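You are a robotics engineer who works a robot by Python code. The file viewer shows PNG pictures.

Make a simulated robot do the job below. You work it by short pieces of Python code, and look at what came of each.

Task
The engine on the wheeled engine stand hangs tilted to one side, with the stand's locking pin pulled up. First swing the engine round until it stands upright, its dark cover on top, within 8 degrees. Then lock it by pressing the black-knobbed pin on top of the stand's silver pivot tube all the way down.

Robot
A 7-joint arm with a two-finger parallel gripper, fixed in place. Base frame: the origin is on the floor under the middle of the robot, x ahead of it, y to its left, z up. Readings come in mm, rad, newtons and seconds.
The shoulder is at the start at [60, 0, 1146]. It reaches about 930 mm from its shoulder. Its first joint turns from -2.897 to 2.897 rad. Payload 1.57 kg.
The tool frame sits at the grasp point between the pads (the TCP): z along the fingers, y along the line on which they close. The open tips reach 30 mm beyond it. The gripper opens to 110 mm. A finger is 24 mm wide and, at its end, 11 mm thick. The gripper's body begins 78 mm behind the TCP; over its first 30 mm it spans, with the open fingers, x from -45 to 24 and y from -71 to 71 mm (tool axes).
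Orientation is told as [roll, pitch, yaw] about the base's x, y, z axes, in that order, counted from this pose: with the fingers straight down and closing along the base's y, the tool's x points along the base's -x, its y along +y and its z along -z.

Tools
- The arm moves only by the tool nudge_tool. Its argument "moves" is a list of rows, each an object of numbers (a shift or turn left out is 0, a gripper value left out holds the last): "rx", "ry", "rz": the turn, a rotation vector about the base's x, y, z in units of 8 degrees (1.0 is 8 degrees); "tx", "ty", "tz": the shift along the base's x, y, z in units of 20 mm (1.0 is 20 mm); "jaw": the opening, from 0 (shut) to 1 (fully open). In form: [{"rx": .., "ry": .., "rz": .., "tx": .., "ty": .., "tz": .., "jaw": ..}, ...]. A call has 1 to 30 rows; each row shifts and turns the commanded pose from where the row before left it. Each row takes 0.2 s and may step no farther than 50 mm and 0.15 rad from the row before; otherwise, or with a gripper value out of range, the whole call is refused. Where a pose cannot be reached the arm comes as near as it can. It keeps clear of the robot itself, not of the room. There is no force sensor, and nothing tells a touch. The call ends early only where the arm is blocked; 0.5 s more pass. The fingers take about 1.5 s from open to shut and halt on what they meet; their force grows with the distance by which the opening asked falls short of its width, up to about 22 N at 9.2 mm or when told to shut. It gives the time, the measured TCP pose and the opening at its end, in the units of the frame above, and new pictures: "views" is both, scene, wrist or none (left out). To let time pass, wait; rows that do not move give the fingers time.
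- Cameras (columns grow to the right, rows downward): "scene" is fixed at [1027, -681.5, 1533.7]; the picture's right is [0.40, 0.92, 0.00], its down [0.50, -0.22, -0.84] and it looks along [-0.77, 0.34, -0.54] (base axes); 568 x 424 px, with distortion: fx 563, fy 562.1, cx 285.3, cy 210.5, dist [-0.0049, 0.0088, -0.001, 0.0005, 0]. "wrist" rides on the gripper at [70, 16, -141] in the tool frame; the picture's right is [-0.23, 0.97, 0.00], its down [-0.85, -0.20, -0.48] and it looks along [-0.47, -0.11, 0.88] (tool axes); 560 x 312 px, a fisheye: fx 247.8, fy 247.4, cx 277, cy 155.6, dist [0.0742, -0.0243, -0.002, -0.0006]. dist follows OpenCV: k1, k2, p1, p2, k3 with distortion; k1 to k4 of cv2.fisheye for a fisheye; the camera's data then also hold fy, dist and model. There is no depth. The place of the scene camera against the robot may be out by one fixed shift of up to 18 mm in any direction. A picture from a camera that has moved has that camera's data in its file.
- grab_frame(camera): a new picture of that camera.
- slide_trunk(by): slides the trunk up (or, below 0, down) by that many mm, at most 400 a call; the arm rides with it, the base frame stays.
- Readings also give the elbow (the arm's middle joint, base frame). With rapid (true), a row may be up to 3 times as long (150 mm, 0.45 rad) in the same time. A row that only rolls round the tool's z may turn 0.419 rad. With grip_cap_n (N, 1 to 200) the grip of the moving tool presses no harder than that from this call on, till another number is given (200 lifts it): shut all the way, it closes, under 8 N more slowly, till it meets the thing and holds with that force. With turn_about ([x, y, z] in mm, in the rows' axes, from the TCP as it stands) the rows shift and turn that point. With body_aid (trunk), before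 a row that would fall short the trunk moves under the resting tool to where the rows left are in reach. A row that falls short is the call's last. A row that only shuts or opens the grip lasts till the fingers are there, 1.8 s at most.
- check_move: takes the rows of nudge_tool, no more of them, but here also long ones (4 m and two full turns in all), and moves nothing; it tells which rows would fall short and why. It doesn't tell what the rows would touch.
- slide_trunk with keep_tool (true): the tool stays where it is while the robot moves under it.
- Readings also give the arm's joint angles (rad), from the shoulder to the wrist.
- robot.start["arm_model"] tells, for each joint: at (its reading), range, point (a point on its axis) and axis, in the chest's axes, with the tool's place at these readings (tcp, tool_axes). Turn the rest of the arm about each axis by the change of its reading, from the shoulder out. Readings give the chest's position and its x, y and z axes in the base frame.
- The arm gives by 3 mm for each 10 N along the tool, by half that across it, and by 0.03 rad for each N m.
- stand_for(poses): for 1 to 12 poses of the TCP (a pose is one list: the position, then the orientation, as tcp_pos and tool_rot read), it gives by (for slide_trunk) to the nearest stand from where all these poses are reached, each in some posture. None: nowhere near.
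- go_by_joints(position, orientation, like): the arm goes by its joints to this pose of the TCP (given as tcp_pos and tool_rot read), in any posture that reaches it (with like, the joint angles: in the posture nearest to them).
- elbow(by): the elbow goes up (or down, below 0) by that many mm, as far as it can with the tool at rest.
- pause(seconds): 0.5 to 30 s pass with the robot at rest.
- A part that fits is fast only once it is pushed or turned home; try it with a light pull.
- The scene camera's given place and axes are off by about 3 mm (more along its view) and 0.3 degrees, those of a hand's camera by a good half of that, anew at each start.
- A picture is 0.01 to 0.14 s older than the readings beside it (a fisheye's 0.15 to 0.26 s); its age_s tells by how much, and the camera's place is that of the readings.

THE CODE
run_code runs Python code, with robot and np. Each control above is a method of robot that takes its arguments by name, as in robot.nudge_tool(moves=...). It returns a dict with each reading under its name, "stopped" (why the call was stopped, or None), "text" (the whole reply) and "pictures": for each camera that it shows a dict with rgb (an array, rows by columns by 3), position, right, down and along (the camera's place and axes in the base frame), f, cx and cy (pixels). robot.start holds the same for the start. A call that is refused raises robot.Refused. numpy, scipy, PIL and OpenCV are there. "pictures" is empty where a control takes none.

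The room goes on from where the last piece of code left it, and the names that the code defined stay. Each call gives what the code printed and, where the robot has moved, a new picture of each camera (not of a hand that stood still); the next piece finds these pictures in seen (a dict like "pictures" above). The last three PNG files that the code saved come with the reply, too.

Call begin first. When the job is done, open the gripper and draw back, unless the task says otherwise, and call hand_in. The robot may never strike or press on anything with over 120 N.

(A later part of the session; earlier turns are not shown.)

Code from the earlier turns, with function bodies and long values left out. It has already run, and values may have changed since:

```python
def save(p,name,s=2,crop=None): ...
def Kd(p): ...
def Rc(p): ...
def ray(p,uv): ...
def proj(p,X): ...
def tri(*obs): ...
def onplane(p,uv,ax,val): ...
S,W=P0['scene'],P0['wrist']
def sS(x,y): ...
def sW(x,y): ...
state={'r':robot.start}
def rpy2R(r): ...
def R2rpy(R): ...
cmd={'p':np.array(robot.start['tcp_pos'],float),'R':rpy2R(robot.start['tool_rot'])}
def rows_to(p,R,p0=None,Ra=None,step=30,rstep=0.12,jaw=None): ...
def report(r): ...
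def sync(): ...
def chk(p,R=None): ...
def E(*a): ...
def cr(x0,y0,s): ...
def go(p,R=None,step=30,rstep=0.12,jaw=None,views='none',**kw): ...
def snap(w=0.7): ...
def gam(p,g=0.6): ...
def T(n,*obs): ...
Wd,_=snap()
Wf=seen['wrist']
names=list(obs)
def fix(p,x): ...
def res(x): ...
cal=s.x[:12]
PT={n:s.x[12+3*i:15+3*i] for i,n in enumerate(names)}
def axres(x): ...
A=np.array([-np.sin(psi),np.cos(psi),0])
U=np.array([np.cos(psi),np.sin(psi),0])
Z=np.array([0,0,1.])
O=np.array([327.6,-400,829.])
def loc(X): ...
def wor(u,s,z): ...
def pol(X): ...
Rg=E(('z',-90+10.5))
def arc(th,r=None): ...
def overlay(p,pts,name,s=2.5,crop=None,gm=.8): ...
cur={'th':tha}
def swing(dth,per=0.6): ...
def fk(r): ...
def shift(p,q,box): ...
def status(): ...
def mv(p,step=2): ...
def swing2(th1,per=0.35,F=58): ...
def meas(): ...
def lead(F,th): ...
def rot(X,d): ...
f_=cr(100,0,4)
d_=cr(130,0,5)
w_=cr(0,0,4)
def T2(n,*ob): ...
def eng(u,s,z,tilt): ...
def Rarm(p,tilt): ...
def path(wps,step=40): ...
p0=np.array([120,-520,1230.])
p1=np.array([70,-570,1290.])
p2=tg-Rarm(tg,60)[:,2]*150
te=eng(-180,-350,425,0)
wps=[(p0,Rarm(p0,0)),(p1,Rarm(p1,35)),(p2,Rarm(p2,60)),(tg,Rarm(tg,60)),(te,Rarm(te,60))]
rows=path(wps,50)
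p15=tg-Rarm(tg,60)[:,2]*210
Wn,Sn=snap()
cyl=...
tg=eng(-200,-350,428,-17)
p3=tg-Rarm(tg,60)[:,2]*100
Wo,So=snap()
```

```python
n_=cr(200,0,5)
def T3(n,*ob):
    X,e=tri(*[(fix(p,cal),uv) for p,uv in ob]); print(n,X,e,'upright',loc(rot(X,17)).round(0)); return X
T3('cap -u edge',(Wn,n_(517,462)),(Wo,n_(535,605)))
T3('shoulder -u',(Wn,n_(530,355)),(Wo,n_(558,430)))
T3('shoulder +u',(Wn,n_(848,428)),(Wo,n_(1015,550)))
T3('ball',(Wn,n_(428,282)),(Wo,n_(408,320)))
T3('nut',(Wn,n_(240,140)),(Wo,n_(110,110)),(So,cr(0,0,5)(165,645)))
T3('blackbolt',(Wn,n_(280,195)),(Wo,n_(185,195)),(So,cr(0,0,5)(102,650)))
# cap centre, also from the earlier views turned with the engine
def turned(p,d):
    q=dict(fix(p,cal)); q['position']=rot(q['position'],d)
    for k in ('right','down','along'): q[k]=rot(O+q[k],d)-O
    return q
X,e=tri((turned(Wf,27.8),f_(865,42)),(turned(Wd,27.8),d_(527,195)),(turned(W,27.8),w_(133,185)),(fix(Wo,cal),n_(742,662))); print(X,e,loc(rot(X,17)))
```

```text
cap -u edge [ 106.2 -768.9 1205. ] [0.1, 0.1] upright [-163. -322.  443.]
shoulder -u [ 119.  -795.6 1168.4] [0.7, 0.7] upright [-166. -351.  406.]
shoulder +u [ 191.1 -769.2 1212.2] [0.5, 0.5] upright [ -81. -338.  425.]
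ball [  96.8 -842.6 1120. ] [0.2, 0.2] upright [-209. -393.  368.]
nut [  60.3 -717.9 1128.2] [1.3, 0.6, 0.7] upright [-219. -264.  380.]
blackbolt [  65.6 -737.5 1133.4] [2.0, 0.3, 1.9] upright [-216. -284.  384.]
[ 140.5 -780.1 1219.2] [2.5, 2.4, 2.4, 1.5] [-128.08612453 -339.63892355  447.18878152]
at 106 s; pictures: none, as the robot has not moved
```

```python
def st2():
    r=state['r']; e=cmd['p']-np.array(r['tcp_pos'])
    print('t',r['t'],'tcp',r['tcp_pos'],'lag',e.round(1),'rot',r['tool_rot'],'chest',r['chest axes'][0],r['chest position'][2],'q',r['joint angles'],r['stopped']); return e
def mv2(p,R=None,step=2):
    R=cmd['R'] if R is None else R
    r=robot.nudge_tool(moves=rows_to(p,R,step=step)); state['r']=r; cmd['p']=np.array(p,float); cmd['R']=R
    if r['stopped'] or 'out of reach' in r['text']: print('!!',r['text'])
    return st2()
sync()
tg=np.array([77,-775,1192.]); pa=cmd['p'].copy()
for k in range(1,7):
    e=mv2(pa+(tg-pa)*k/6,Rarm(tg,60),3)
    if np.linalg.norm(e)>5: break
Wp,Sp=snap()
save(gam(Wp,.55),'wo.png',4,(160,0,460,220)); save(gam(Sp,.6),'so.png',5,(0,0,200,220))
```

```text
t 106.9 tcp [77.9, -727.0, 1222.2] lag [ 0.  -0.2 -3. ] rot [0.0, -1.045, -1.549] chest [1.0, 0.0, 0.0] 1143.2 q [1.545, 0.283, 0.222, 1.349, 0.002, 0.244, 0.002] None
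t 108.1 tcp [78.5, -736.5, 1215.8] lag [-0.8 -0.3 -2.1] rot [0.0, -1.045, -1.549] chest [1.0, 0.0, 0.0] 1143.2 q [1.545, 0.318, 0.22, 1.319, 0.002, 0.243, 0.002] None
t 109.1 tcp [78.6, -746.6, 1210.2] lag [-1.   0.2 -1.9] rot [0.0, -1.045, -1.549] chest [1.0, 0.0, 0.0] 1143.2 q [1.545, 0.356, 0.215, 1.285, 0.003, 0.244, 0.002] None
t 110.3 tcp [77.8, -754.7, 1205.0] lag [-0.4 -1.2 -2.1] rot [0.002, -1.045, -1.549] chest [1.0, 0.0, 0.0001] 1143.2 q [1.545, 0.393, 0.211, 1.25, 0.002, 0.244, 0.002] None
t 111.5 tcp [79.5, -764.3, 1198.9] lag [-2.3 -1.2 -1.5] rot [0.0, -1.045, -1.549] chest [1.0, 0.0, 0.0] 1143.2 q [1.545, 0.431, 0.206, 1.215, 0.002, 0.246, 0.002] None
t 112.6 tcp [78.8, -775.5, 1194.3] lag [-1.8  0.5 -2.3] rot [0.0, -1.045, -1.549] chest [1.0, 0.0, 0.0] 1143.2 q [1.546, 0.476, 0.197, 1.169, 0.0, 0.255, 0.0] None
rest [78.8, -775.4, 1194.3] [0.0, -1.045, -1.549] 0.2
at 113 s; pictures: scene, wrist, wo.png, so.png
```

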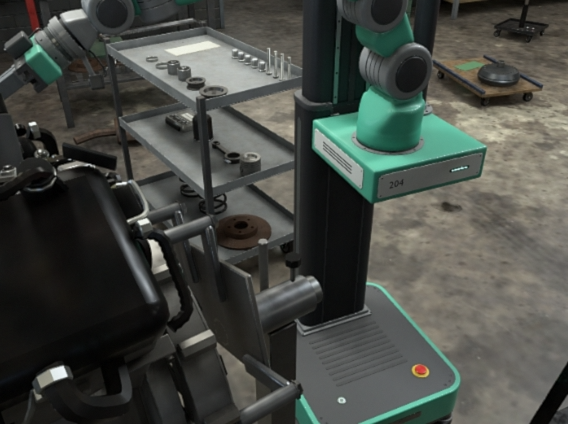

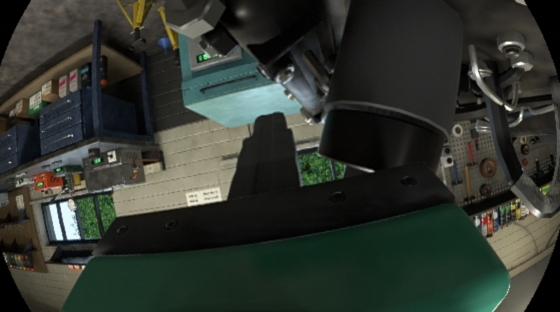

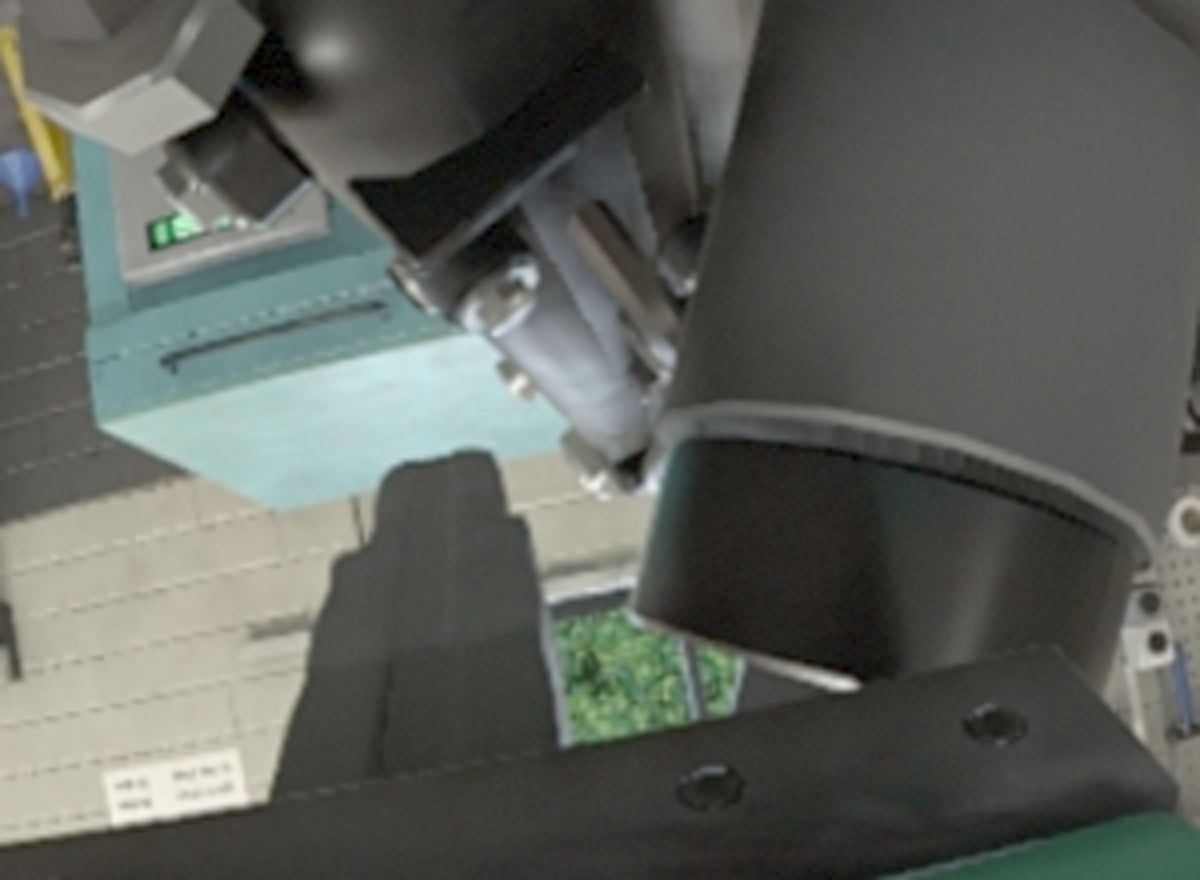

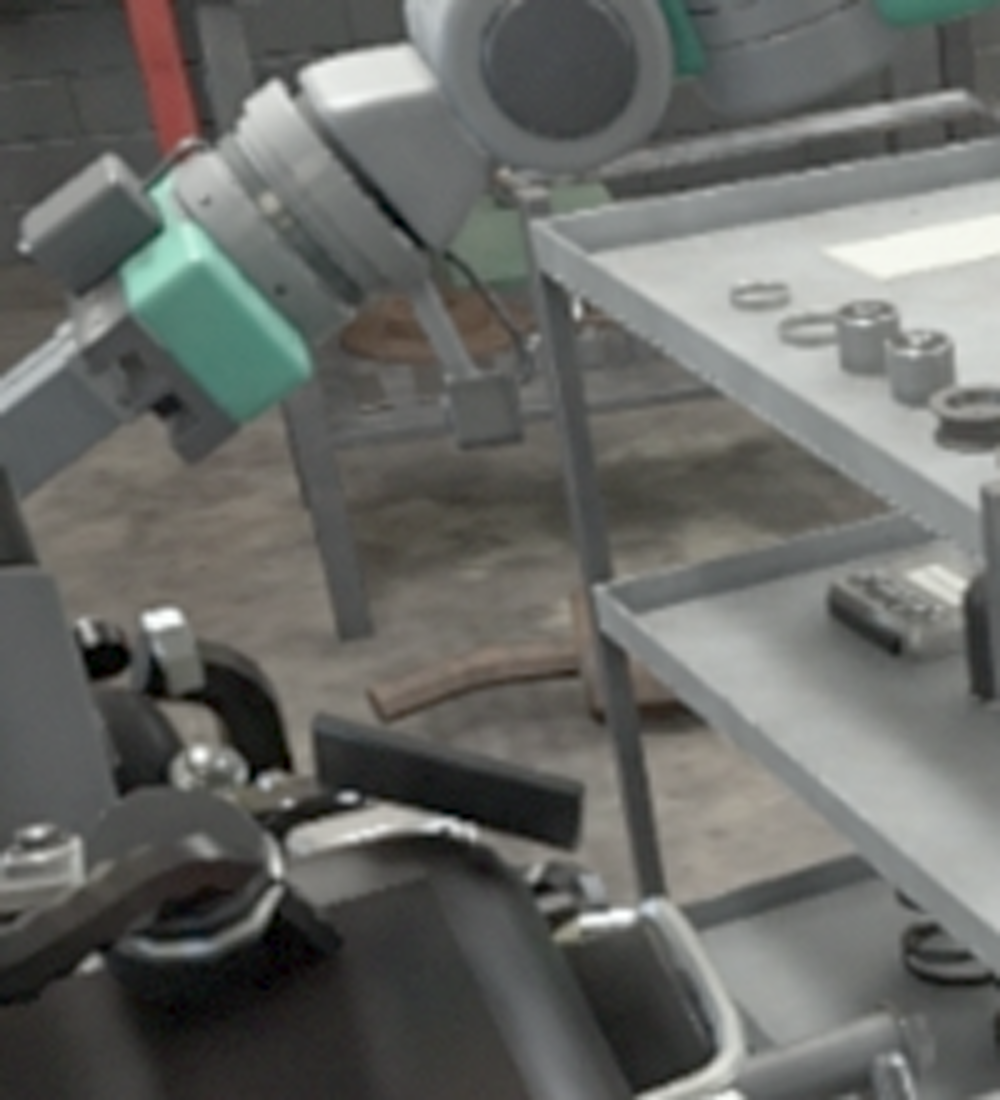

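```python
u0,s0,z0=loc(rot(cmd['p'],17)); print(u0,s0,z0)
def eshift():
    q=robot.grab_frame(camera='scene')['pictures']['scene']; return shift(Sp,q,(20,350,110,410))
for du in (5,9,12,15,18,21,24):
    p=eng(u0+du,s0,z0,-17); e=mv2(p,Rarm(p,60),1.5); sh=eshift(); print(du,'engine px',sh)
    if np.linalg.norm(e)>12 or abs(state['r']['chest axes'][0][2])>0.0028 or sh is None or np.abs(sh[0]).max()>1.0: break
```

```text
-194.8583444992405 -323.05236764815095 439.160282056494
t 114.6 tcp [83.9, -774.2, 1195.4] lag [-2.2  0.1 -1.9] rot [-0.007, -1.052, -1.533] chest [1.0, 0.0, 0.0] 1143.2 q [1.539, 0.466, 0.202, 1.182, 0.002, 0.239, -0.003] None
5 engine px (array([ 0.01, -0.02], dtype=float32), 1.0)
t 115.4 tcp [86.5, -774.3, 1197.1] lag [-1.   0.9 -2.5] rot [-0.006, -1.052, -1.534] chest [1.0, 0.0, 0.0] 1143.2 q [1.534, 0.468, 0.201, 1.178, 0.005, 0.243, -0.002] None
9 engine px (array([0.02, 0.01], dtype=float32), 1.0)
t 116.1 tcp [89.7, -773.4, 1197.2] lag [-1.4  0.5 -1.7] rot [-0.007, -1.053, -1.523] chest [1.0, 0.0, 0.0] 1143.2 q [1.534, 0.464, 0.201, 1.18, -0.002, 0.243, -0.003] None
12 engine px (array([0.02, 0.01], dtype=float32), 1.0)
t 117.1 tcp [91.2, -772.3, 1198.1] lag [-0.1 -0.1 -1.7] rot [-0.007, -1.054, -1.525] chest [1.0, 0.0, 0.0] 1143.2 q [1.529, 0.461, 0.201, 1.183, 0.003, 0.244, -0.002] None
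15 engine px (array([ 0.05, -0.02], dtype=float32), 0.999)
t 117.7 tcp [91.4, -772.3, 1198.6] lag [ 2.5  0.4 -1.3] rot [-0.005, -1.049, -1.52] chest [1.0, -0.001, 0.0006] 1143.3 q [1.527, 0.461, 0.201, 1.182, 0.0, 0.248, -0.003] None
18 engine px (array([0.01, 0.03], dtype=float32), 1.0)
t 118.7 tcp [93.8, -770.5, 1198.9] lag [ 2.9 -0.8 -0.8] rot [-0.001, -1.05, -1.526] chest [1.0, -0.0009, 0.0011] 1143.3 q [1.524, 0.456, 0.202, 1.187, 0.005, 0.246, -0.002] None
21 engine px (array([0.03, 0.1 ], dtype=float32), 1.0)
t 119.5 tcp [94.2, -770.0, 1199.3] lag [ 5.4 -0.8 -0.3] rot [0.003, -1.046, -1.532] chest [1.0, -0.0006, 0.0015] 1142.9 q [1.524, 0.456, 0.201, 1.185, 0.003, 0.251, 0.0] None
24 engine px (array([0.07, 0.16], dtype=float32), 0.999)
at 120 s; pictures: scene, wrist
```

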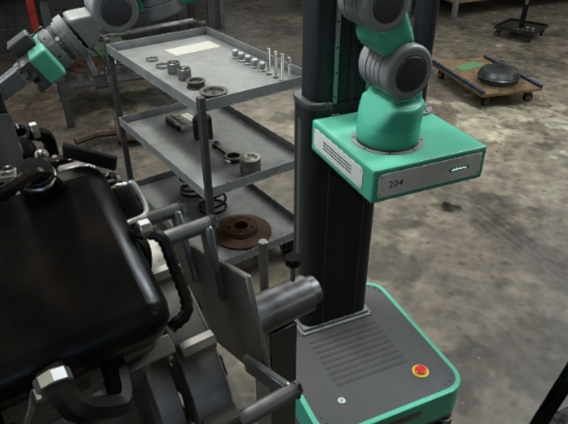

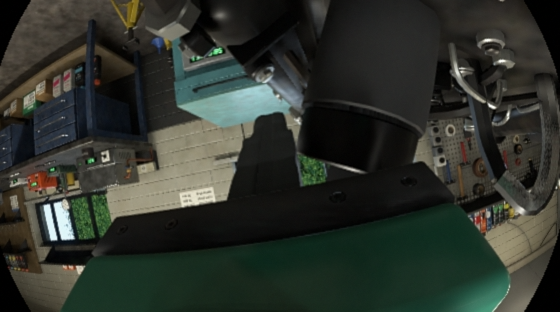

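```python
cur['t']=-17.
def sweep(t1,per=0.2):
    n=int(np.ceil(abs(t1-cur['t'])/per)); rows=[]; p=cmd['p']; R=cmd['R']
    for t in np.linspace(cur['t'],t1,n+1)[1:]:
        q=eng(u0+24,s0,z0,t); Rq=Rarm(q,60); rows+=rows_to(q,Rq,p0=p,Ra=R); p,R=q,Rq
    r=robot.nudge_tool(moves=rows); state['r']=r; cur['t']=t1; cmd['p']=p; cmd['R']=R
    bad=bool(r['stopped'] or 'out of reach' in r['text'])
    if bad: print('!!',r['text'])
    print(t1,end=' '); e=st2()
    return (not bad) and np.linalg.norm(e)<12.5 and abs(r['chest axes'][0][2])<0.003
for t in (-16.5,-16,-15,-14,-12.5,-11):
    if not sweep(t): break
Wq,Sq=snap(0.5)
def tiltpts(t): return [rot(PT[n],44.8+t) for n in names[2:]]
overlay(Sq,tiltpts(cur['t']-0.3),'si.png',4,(80,150,380,424),gm=.7)
```

```text
-16.5 t 120.5 tcp [93.6, -769.8, 1199.8] lag [ 9.2 -0.4  1.7] rot [0.01, -1.044, -1.527] chest [1.0, -0.0008, 0.0018] 1143.0 q [1.527, 0.456, 0.199, 1.185, -0.009, 0.258, 0.0] None
-16 t 121.6 tcp [95.5, -767.4, 1203.0] lag [10.5 -2.2  1.1] rot [0.008, -1.044, -1.527] chest [1.0, -0.0004, 0.0019] 1143.0 q [1.52, 0.449, 0.199, 1.187, -0.002, 0.264, 0.002] None
-15 t 123.1 tcp [103.5, -766.5, 1208.8] lag [ 8.9 -1.9  0.2] rot [0.002, -1.042, -1.515] chest [1.0, -0.0001, 0.0018] 1143.0 q [1.511, 0.447, 0.192, 1.182, 0.002, 0.279, 0.0] None
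-14 t 124.6 tcp [109.3, -765.1, 1214.2] lag [ 9.7 -2.1 -0.4] rot [-0.004, -1.046, -1.511] chest [1.0, -0.0005, 0.0019] 1143.0 q [1.497, 0.442, 0.19, 1.182, 0.016, 0.284, 0.002] None
-12.5 t 126.7 tcp [118.6, -764.5, 1220.8] lag [10.4 -0.9 -0. ] rot [-0.006, -1.038, -1.495] chest [1.0, -0.0003, 0.002] 1143.0 q [1.484, 0.44, 0.183, 1.173, 0.016, 0.309, -0.002] None
-11 t 128.7 tcp [128.2, -762.8, 1226.7] lag [11.  -0.7  0.8] rot [0.001, -1.043, -1.491] chest [1.0, -0.0005, 0.002] 1143.0 q [1.47, 0.433, 0.18, 1.173, 0.019, 0.312, 0.002] None
rest [128.3, -762.8, 1226.8] [0.001, -1.046, -1.489] 0.2
at 129 s; pictures: scene, wrist, si.png
```

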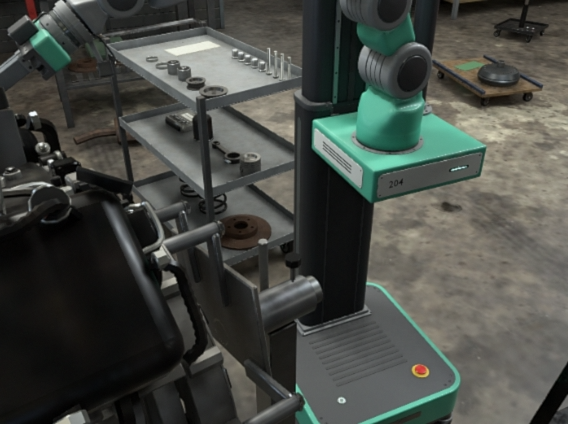

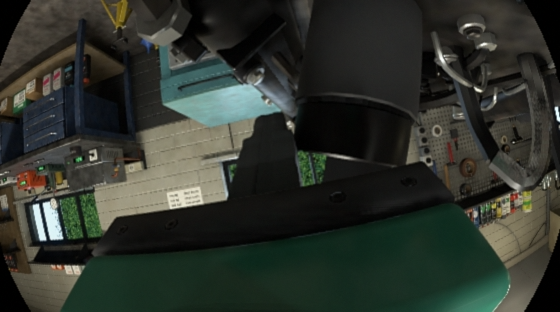

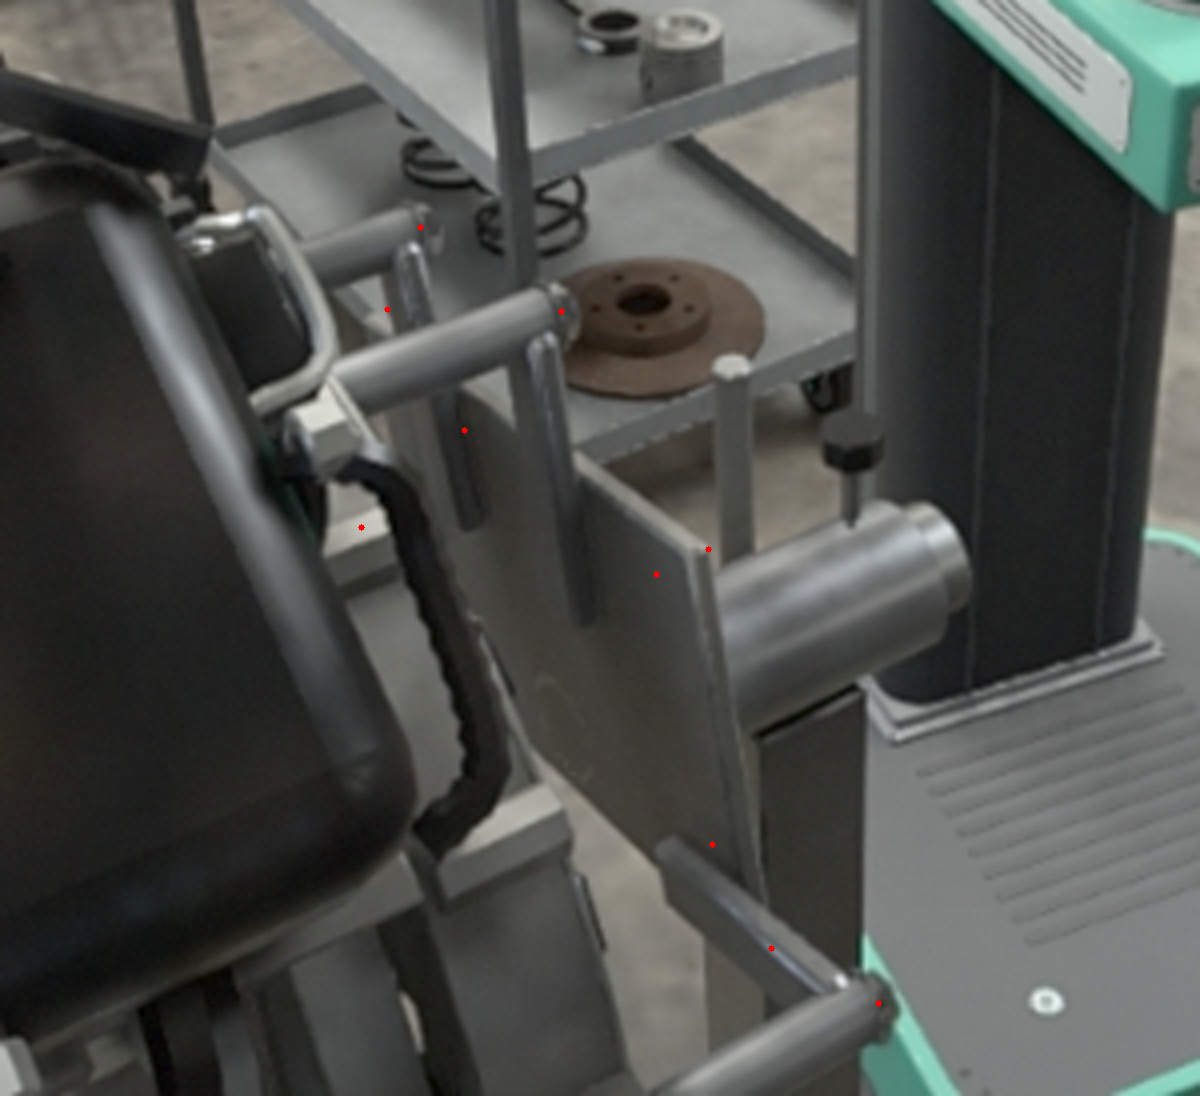

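```python
for t in (-9.5,-8,-6.5,-5,-3.5,-2):
    if not sweep(t): break
Wq,Sq=snap(0.5)
overlay(Sq,tiltpts(cur['t']-0.3),'si.png',4,(80,150,380,424),gm=.7)
```

```text
-9.5 t 131.2 tcp [138.9, -759.8, 1233.2] lag [10.6 -1.8  0.7] rot [-0.008, -1.04, -1.467] chest [1.0, -0.0005, 0.002] 1143.0 q [1.456, 0.433, 0.173, 1.162, 0.021, 0.333, -0.002] None
-8 t 133.1 tcp [148.7, -759.5, 1239.6] lag [11.3 -0.1  0.5] rot [-0.002, -1.039, -1.458] chest [1.0, -0.0004, 0.0021] 1143.3 q [1.443, 0.433, 0.166, 1.152, 0.016, 0.353, 0.0] None
-6.5 t 135.2 tcp [161.7, -757.9, 1246.7] lag [ 9.   0.3 -0.7] rot [0.002, -1.04, -1.449] chest [1.0, -0.0004, 0.0021] 1143.3 q [1.428, 0.431, 0.161, 1.147, 0.019, 0.363, 0.002] None
-5 t 137.2 tcp [170.9, -752.9, 1252.2] lag [10.6 -2.7 -0.6] rot [0.003, -1.037, -1.433] chest [1.0, -0.0003, 0.0021] 1143.3 q [1.417, 0.431, 0.155, 1.138, 0.01, 0.379, 0.002] None
-3.5 t 139.3 tcp [184.6, -752.9, 1259.0] lag [ 7.8 -0.7 -2.1] rot [-0.006, -1.042, -1.413] chest [1.0, -0.0005, 0.0022] 1143.3 q [1.396, 0.431, 0.15, 1.129, 0.023, 0.389, -0.002] None
-2 t 141.3 tcp [190.5, -750.6, 1262.3] lag [13.  -1.  -0.4] rot [0.002, -1.042, -1.403] chest [1.0, -0.0004, 0.0022] 1143.3 q [1.389, 0.433, 0.145, 1.122, 0.009, 0.4, 0.002] None
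rest [190.7, -750.6, 1262.4] [0.002, -1.042, -1.403] 0.2
at 142 s; pictures: scene, wrist, si.png
```

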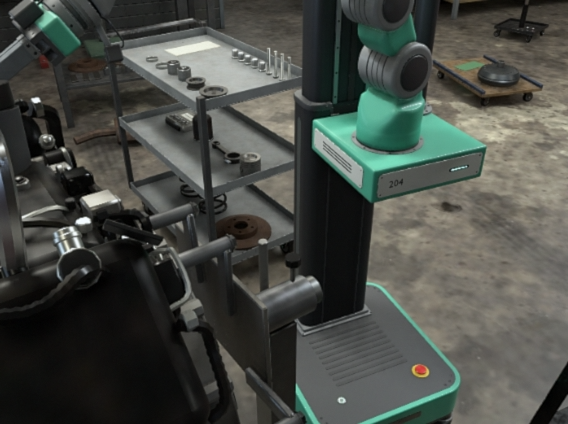

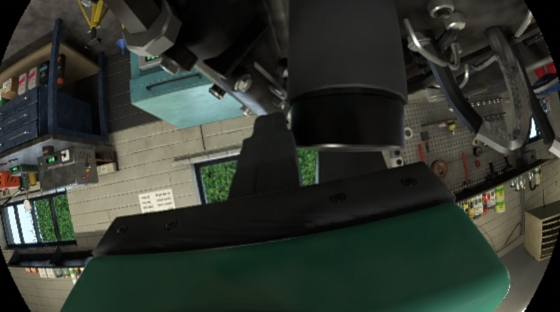

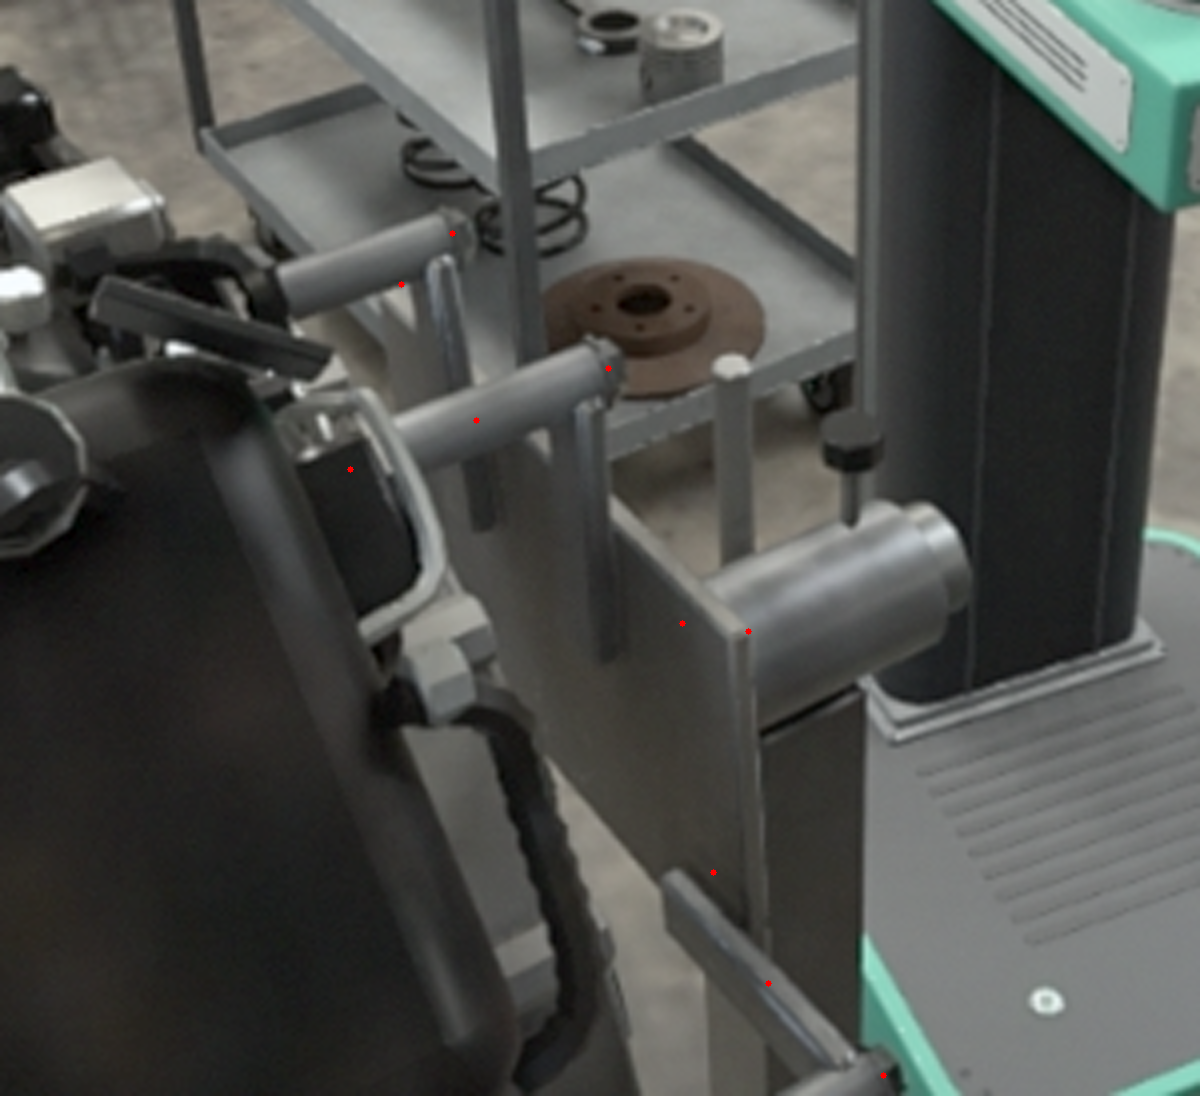

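```python
sweep(-1,0.15); sweep(0.2,0.12)
state['r']=robot.pause(seconds=0.6); st2()
p=eng(u0+2,s0,z0,cur['t']); mv2(p,None,3)
Wq,Sq=snap(0.8)
overlay(Sq,tiltpts(0),'si.png',6,(170,190,340,424),gm=.7)
save(gam(Sq,.6),'so.png',10,(200,230,340,370))
```

```text
-1 t 143.7 tcp [201.5, -749.7, 1265.8] lag [ 9.5 -0.5 -0.7] rot [0.0, -1.045, -1.395] chest [1.0, -0.0005, 0.0022] 1143.3 q [1.374, 0.431, 0.143, 1.119, 0.023, 0.405, 0.0] None
0.2 t 146.0 tcp [209.3, -748.6, 1269.3] lag [10.7  0.1 -0.5] rot [0.007, -1.046, -1.39] chest [1.0, -0.0007, 0.0023] 1143.3 q [1.365, 0.433, 0.14, 1.114, 0.014, 0.412, 0.003] None
t 146.6 tcp [209.5, -748.6, 1269.4] lag [10.5  0.1 -0.6] rot [0.007, -1.046, -1.388] chest [1.0, -0.0005, 0.0023] 1143.3 q [1.365, 0.433, 0.14, 1.112, 0.014, 0.41, 0.003] None
t 148.8 tcp [201.1, -753.8, 1271.1] lag [-2.7  1.3 -2.3] rot [0.001, -1.05, -1.364] chest [1.0, -0.0001, 0.0] 1142.6 q [1.401, 0.44, 0.138, 1.103, -0.04, 0.412, -0.003] None
rest [201.1, -753.7, 1271.1] [0.001, -1.05, -1.364] 0.2
at 150 s; pictures: scene, wrist, si.png, so.png
```

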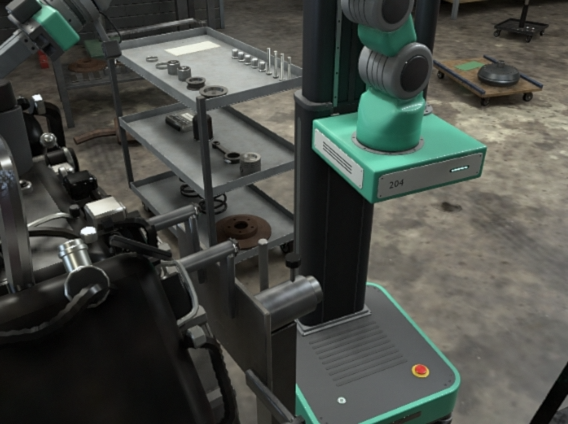

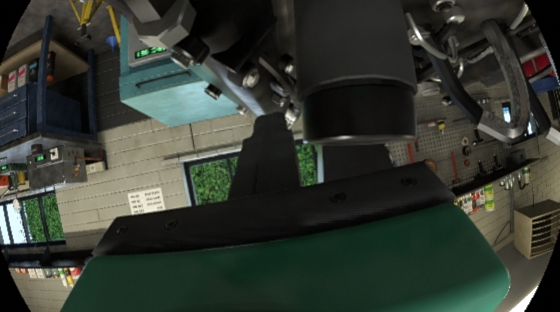

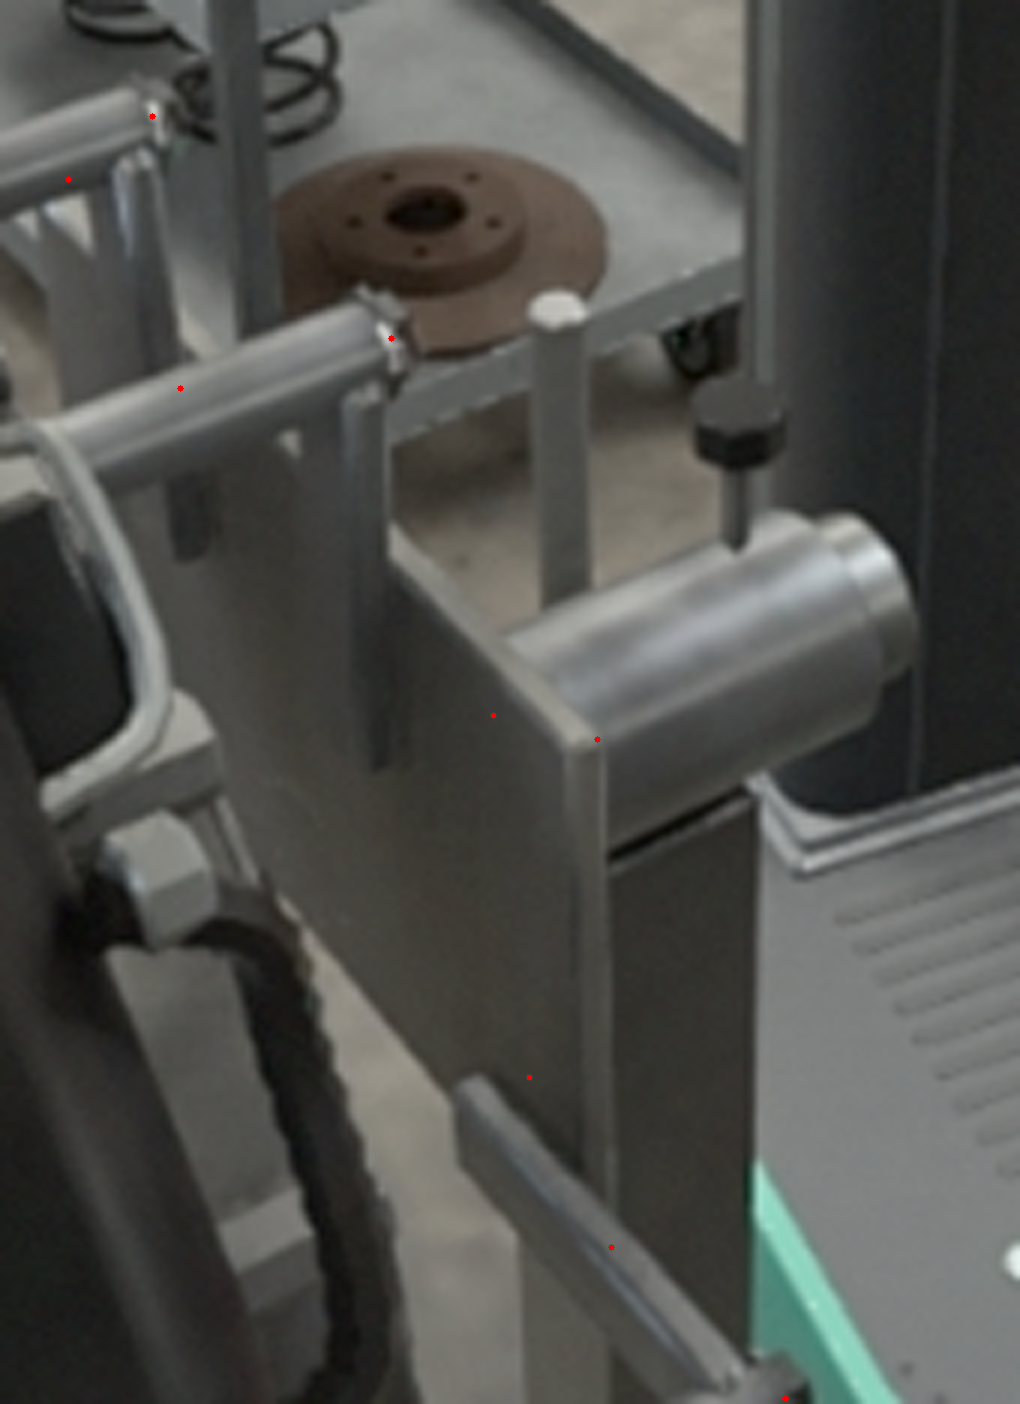

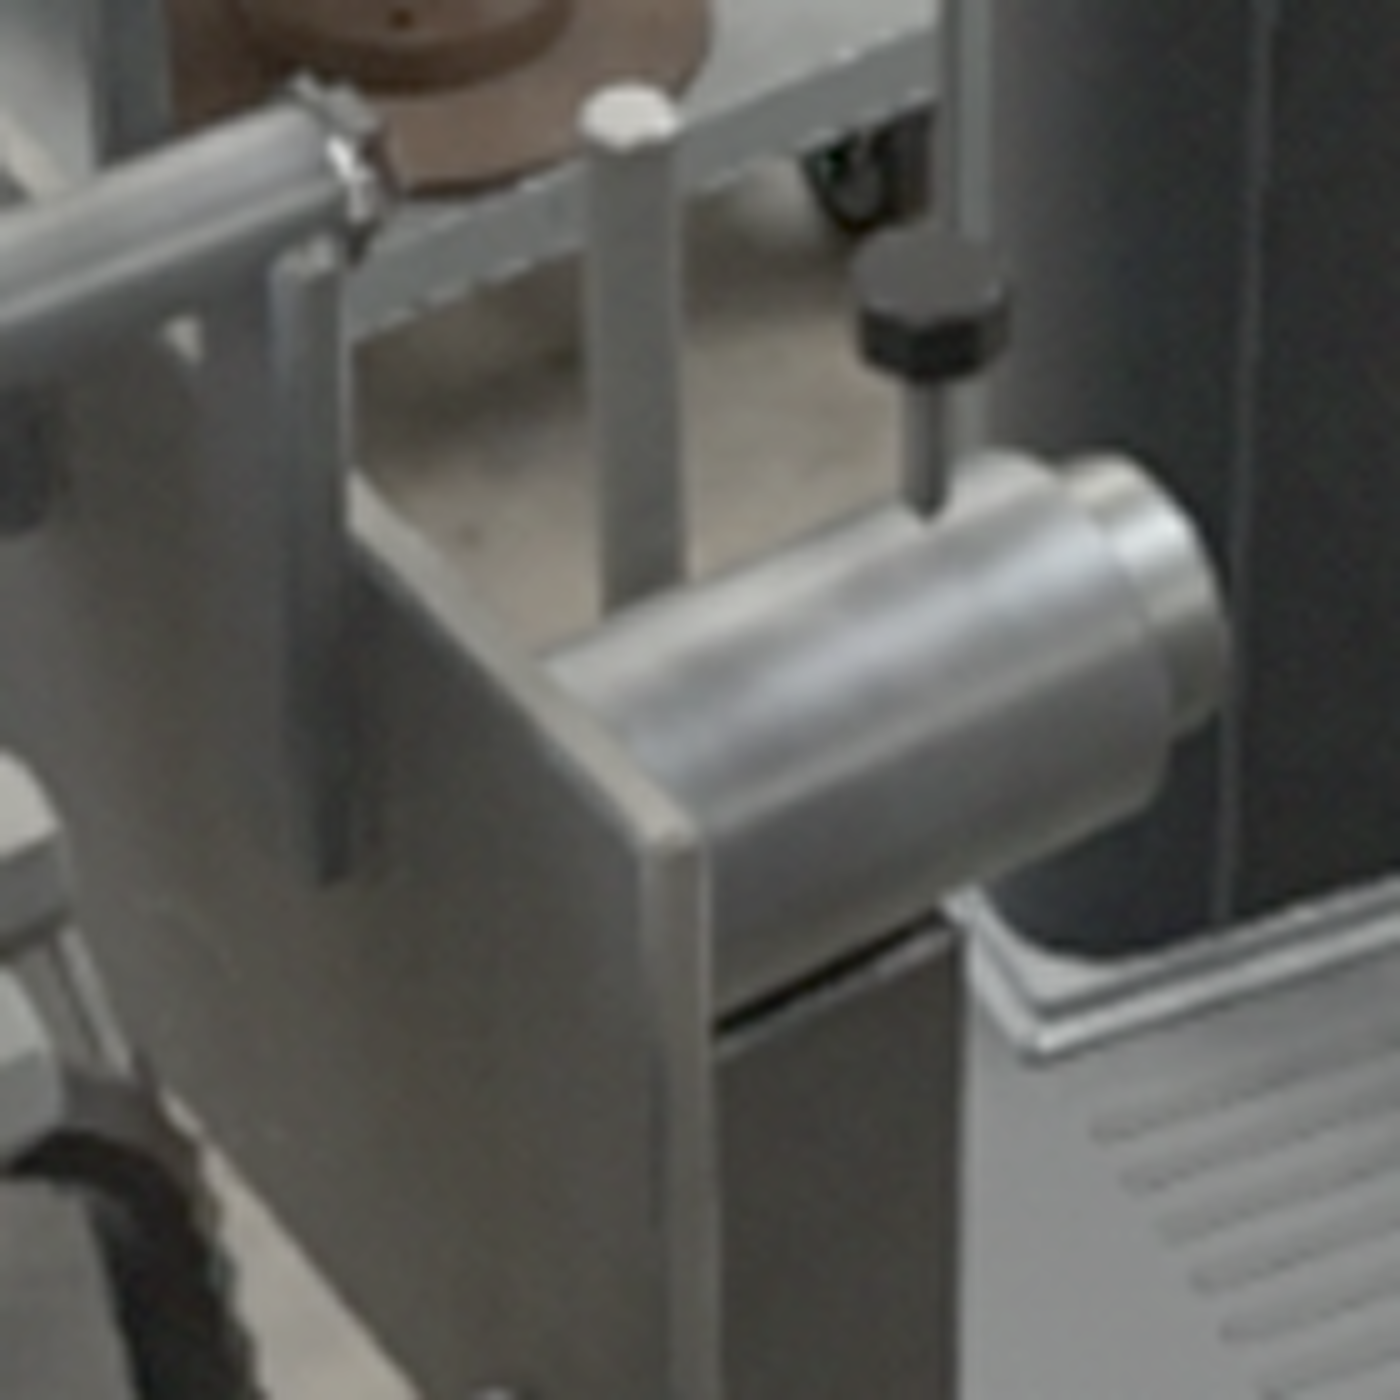

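```python
p=eng(u0-8,s0,z0+3,cur['t']); go(p,None,step=4)
p=p-cmd['R'][:,2]*170; go(p,None,step=15)
p1=np.array([200,-530,1330.]); p2=np.array([270,-400,1200.]); K=PT['knob'].copy(); p3=np.r_[K[:2],1040.]
wps=[(p1,Rarm(p1,35)),(p2,Rarm(p2,0)),(p3,Rg),(np.r_[K[:2],900.],Rg)]
print(robot.check_move(moves=path(wps,50))['text'])
```

```text
t 150.4 tcp [190.3, -754.4, 1272.8] rot [0.003, -1.05, -1.364] open 0.2 stopped None q [1.424, 0.443, 0.134, 1.094, -0.061, 0.421, -0.005] elbow [87.4, -179.3, 1396.0] chest z 1142.6
t 153.5 tcp [158.8, -609.2, 1360.6] rot [0.003, -1.05, -1.364] open 0.2 stopped None q [1.456, -0.08, 0.159, 1.513, -0.094, 0.499, 0.0] elbow [65.1, -36.3, 1449.8] chest z 1142.6
every row is in reach
at 153 s; pictures: scene, wrist
```

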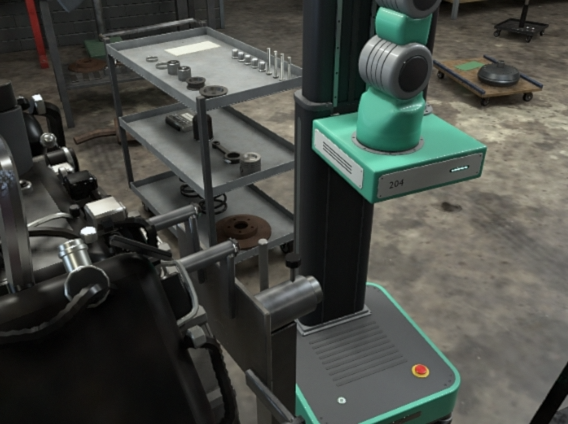

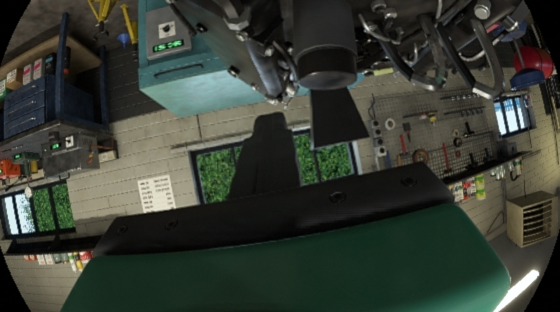

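```python
go(p1,Rarm(p1,35)); go(p2,Rarm(p2,0)); go(p3,Rg,step=20)
Wr,Sr=snap()
kp=[K+Z*6+13.5*(U*np.cos(t)+A*np.sin(t)) for t in np.linspace(0,2*np.pi,8,endpoint=False)]
overlay(Wr,kp+tiltpts(0),'wi.png',gm=.7)
overlay(Sr,kp+[np.array(state['r']['tcp_pos'])-30*Z],'si.png',6,(220,150,360,350),gm=.7)
```

```text
t 154.9 tcp [199.1, -528.6, 1333.7] rot [-0.004, -0.613, -1.305] open 0.2 stopped None q [1.314, -0.021, 0.08, 1.396, -0.003, 1.072, -0.003] elbow [70.0, -39.8, 1451.8] chest z 1142.6
t 156.7 tcp [271.6, -399.1, 1200.5] rot [0.002, -0.004, -1.086] open 0.2 stopped None q [1.089, 0.059, 0.147, 1.468, -0.014, 1.463, 0.012] elbow [96.7, -68.2, 1446.1] chest z 1142.6
t 159.0 tcp [319.7, -350.8, 1044.2] rot [-0.001, -0.001, -1.384] open 0.2 stopped None q [0.929, 0.03, 0.328, 1.716, 0.003, 1.066, 0.45] elbow [116.0, -75.1, 1432.7] chest z 1142.6
rest [319.7, -350.9, 1044.0] [0.003, -0.004, -1.382] 0.2
at 160 s; pictures: scene, wrist, wi.png, si.png
```

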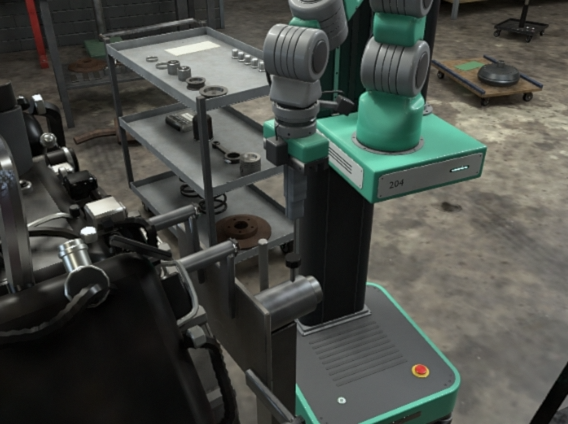

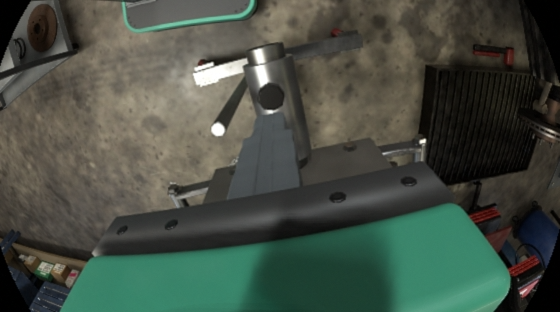

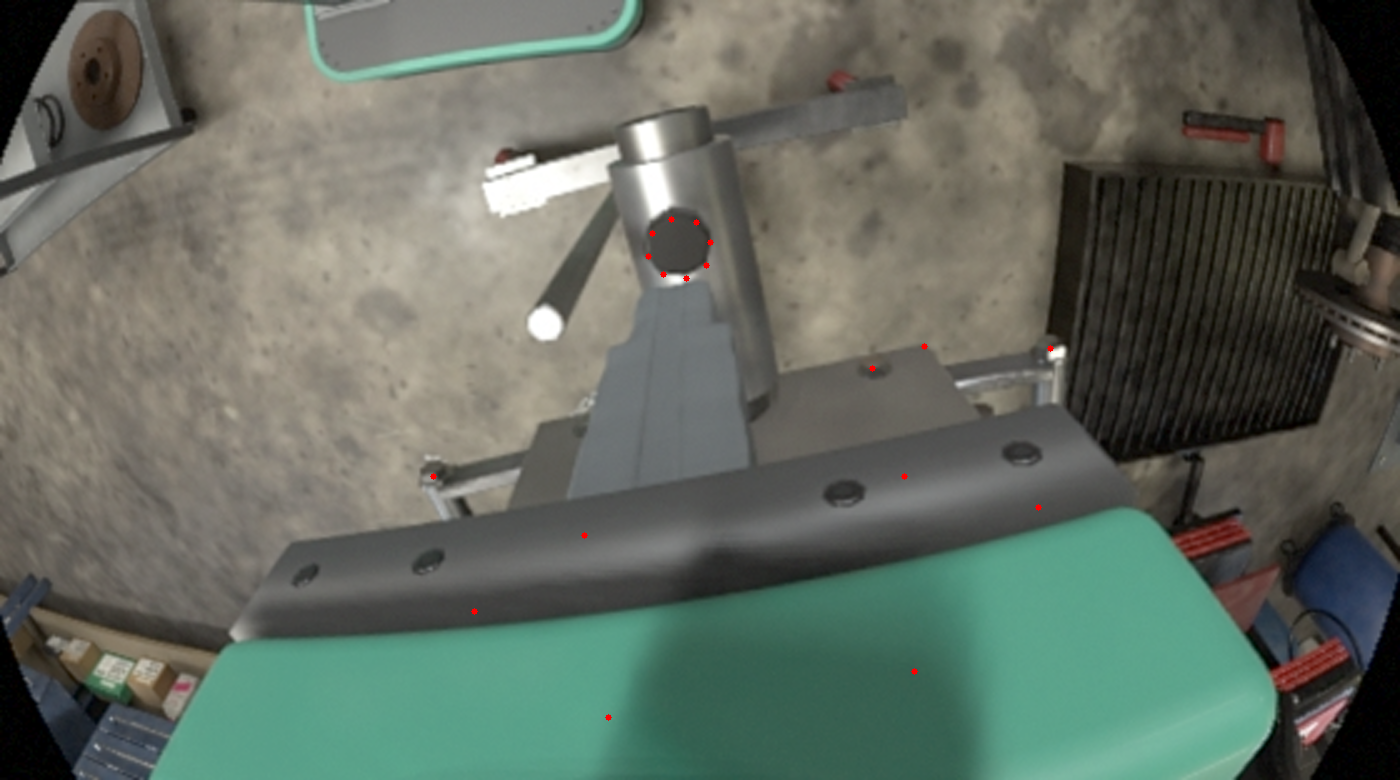

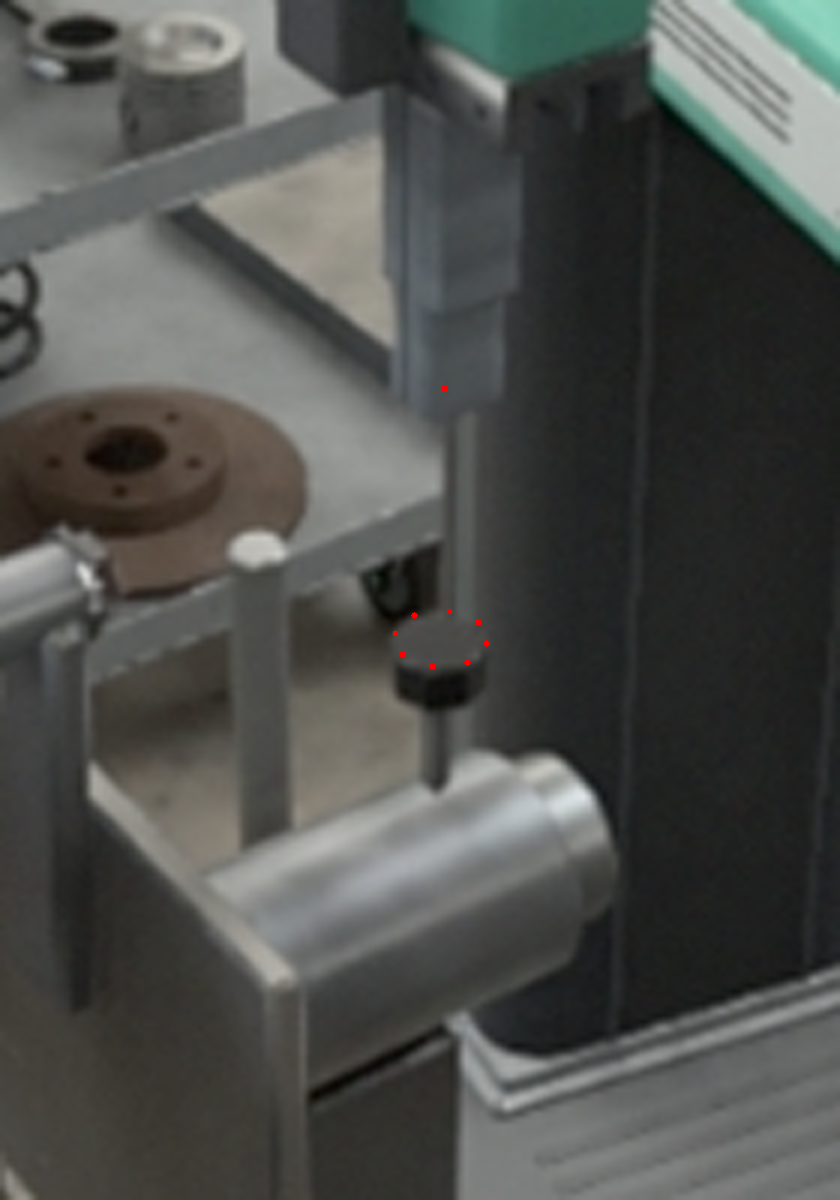

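```python
sync()
go(np.r_[K[:2],968.],Rg,step=8)
state['r']=robot.pause(seconds=0.5); e0=st2()
for z in range(962,900,-4):
    e=mv2(np.r_[K[:2],float(z)],Rg,2)
    if e0[2]-e[2]>6.5 or state['r']['stopped']: break
Ws,Ss=snap(0.6); st2()
save(gam(Ss,.6),'so.png',9,(230,210,350,340)); save(gam(Ws,.7),'wo.png',5,(190,20,370,200))
```

```text
t 162.1 tcp [318.7, -350.6, 966.7] rot [0.001, 0.001, -1.39] open 0.2 stopped None q [0.934, 0.106, 0.41, 1.74, 0.0, 0.885, 0.459] elbow [133.2, -101.3, 1417.3] chest z 1142.6
t 162.6 tcp [318.7, -350.5, 966.8] lag [ 0.  -0.1  1.2] rot [0.001, 0.001, -1.39] chest [1.0, 0.0, 0.0] 1142.6 q [0.932, 0.106, 0.41, 1.742, 0.0, 0.885, 0.459] None
t 163.5 tcp [320.0, -348.3, 960.1] lag [-1.3 -2.3  1.9] rot [0.001, 0.001, -1.39] chest [1.0, 0.0, 0.0] 1142.6 q [0.93, 0.113, 0.417, 1.742, 0.0, 0.871, 0.461] None
t 164.2 tcp [317.6, -349.6, 956.6] lag [ 1.1 -1.   1.4] rot [0.001, -0.001, -1.39] chest [1.0, 0.0, 0.0001] 1142.6 q [0.934, 0.119, 0.422, 1.742, 0.0, 0.86, 0.457] None
t 164.8 tcp [319.1, -348.8, 951.7] lag [-0.4 -1.8  2.3] rot [0.001, -0.001, -1.39] chest [1.0, 0.0, 0.0001] 1142.6 q [0.934, 0.12, 0.428, 1.747, 0.0, 0.848, 0.457] None
t 165.7 tcp [318.5, -349.7, 947.9] lag [ 0.2 -0.9  2.1] rot [0.001, 0.001, -1.39] chest [1.0, 0.0002, 0.0] 1142.6 q [0.935, 0.127, 0.431, 1.744, -0.002, 0.84, 0.457] None
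t 166.5 tcp [317.7, -350.3, 942.6] lag [ 1.  -0.3  3.4] rot [0.001, 0.001, -1.39] chest [1.0, -0.0002, 0.0002] 1142.6 q [0.934, 0.136, 0.435, 1.738, 0.0, 0.834, 0.457] None
t 167.3 tcp [319.0, -349.5, 941.3] lag [-0.3 -1.1  0.7] rot [0.001, -0.001, -1.39] chest [1.0, 0.0, 0.0] 1142.6 q [0.934, 0.143, 0.438, 1.738, 0.0, 0.824, 0.457] None
t 167.9 tcp [319.6, -351.1, 936.4] lag [-0.9  0.5  1.6] rot [0.001, -0.001, -1.39] chest [1.0, 0.0001, 0.0001] 1142.6 q [0.934, 0.15, 0.442, 1.737, 0.0, 0.813, 0.457] None
t 168.6 tcp [320.3, -350.7, 932.4] lag [-1.6  0.1  1.6] rot [0.001, -0.001, -1.39] chest [1.0, 0.0, 0.0001] 1142.6 q [0.934, 0.157, 0.447, 1.733, 0.0, 0.805, 0.459] None
t 169.4 tcp [318.7, -350.8, 928.7] lag [0.  0.2 1.3] rot [0.001, -0.001, -1.39] chest [1.0, 0.0001, 0.0001] 1142.6 q [0.935, 0.164, 0.45, 1.731, 0.0, 0.798, 0.457] None
t 170.1 tcp [318.9, -351.1, 926.9] lag [-0.2  0.5 -0.9] rot [0.001, -0.001, -1.39] chest [1.0, 0.0, 0.0001] 1142.6 q [0.934, 0.168, 0.452, 1.731, 0.0, 0.791, 0.457] None
t 170.7 tcp [318.9, -351.1, 926.9] lag [-0.2  0.5 -4.9] rot [0.003, -0.001, -1.39] chest [1.0, 0.0, 0.0004] 1143.0 q [0.935, 0.169, 0.452, 1.73, -0.002, 0.791, 0.457] None
t 171.4 tcp [318.8, -351.1, 926.9] lag [-0.1  0.5 -8.9] rot [0.002, -0.001, -1.392] chest [1.0, 0.0002, 0.0007] 1143.0 q [0.937, 0.171, 0.454, 1.728, -0.003, 0.789, 0.457] None
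rest [318.8, -351.1, 926.9] [0.002, -0.001, -1.392] 0.2
t 172.0 tcp [318.8, -351.1, 926.9] lag [-0.1  0.5 -8.9] rot [0.002, -0.001, -1.392] chest [1.0, 0.0001, 0.0007] 1142.8 q [0.937, 0.171, 0.452, 1.728, -0.003, 0.791, 0.457] None
at 172 s; pictures: scene, wrist, so.png, wo.png
```

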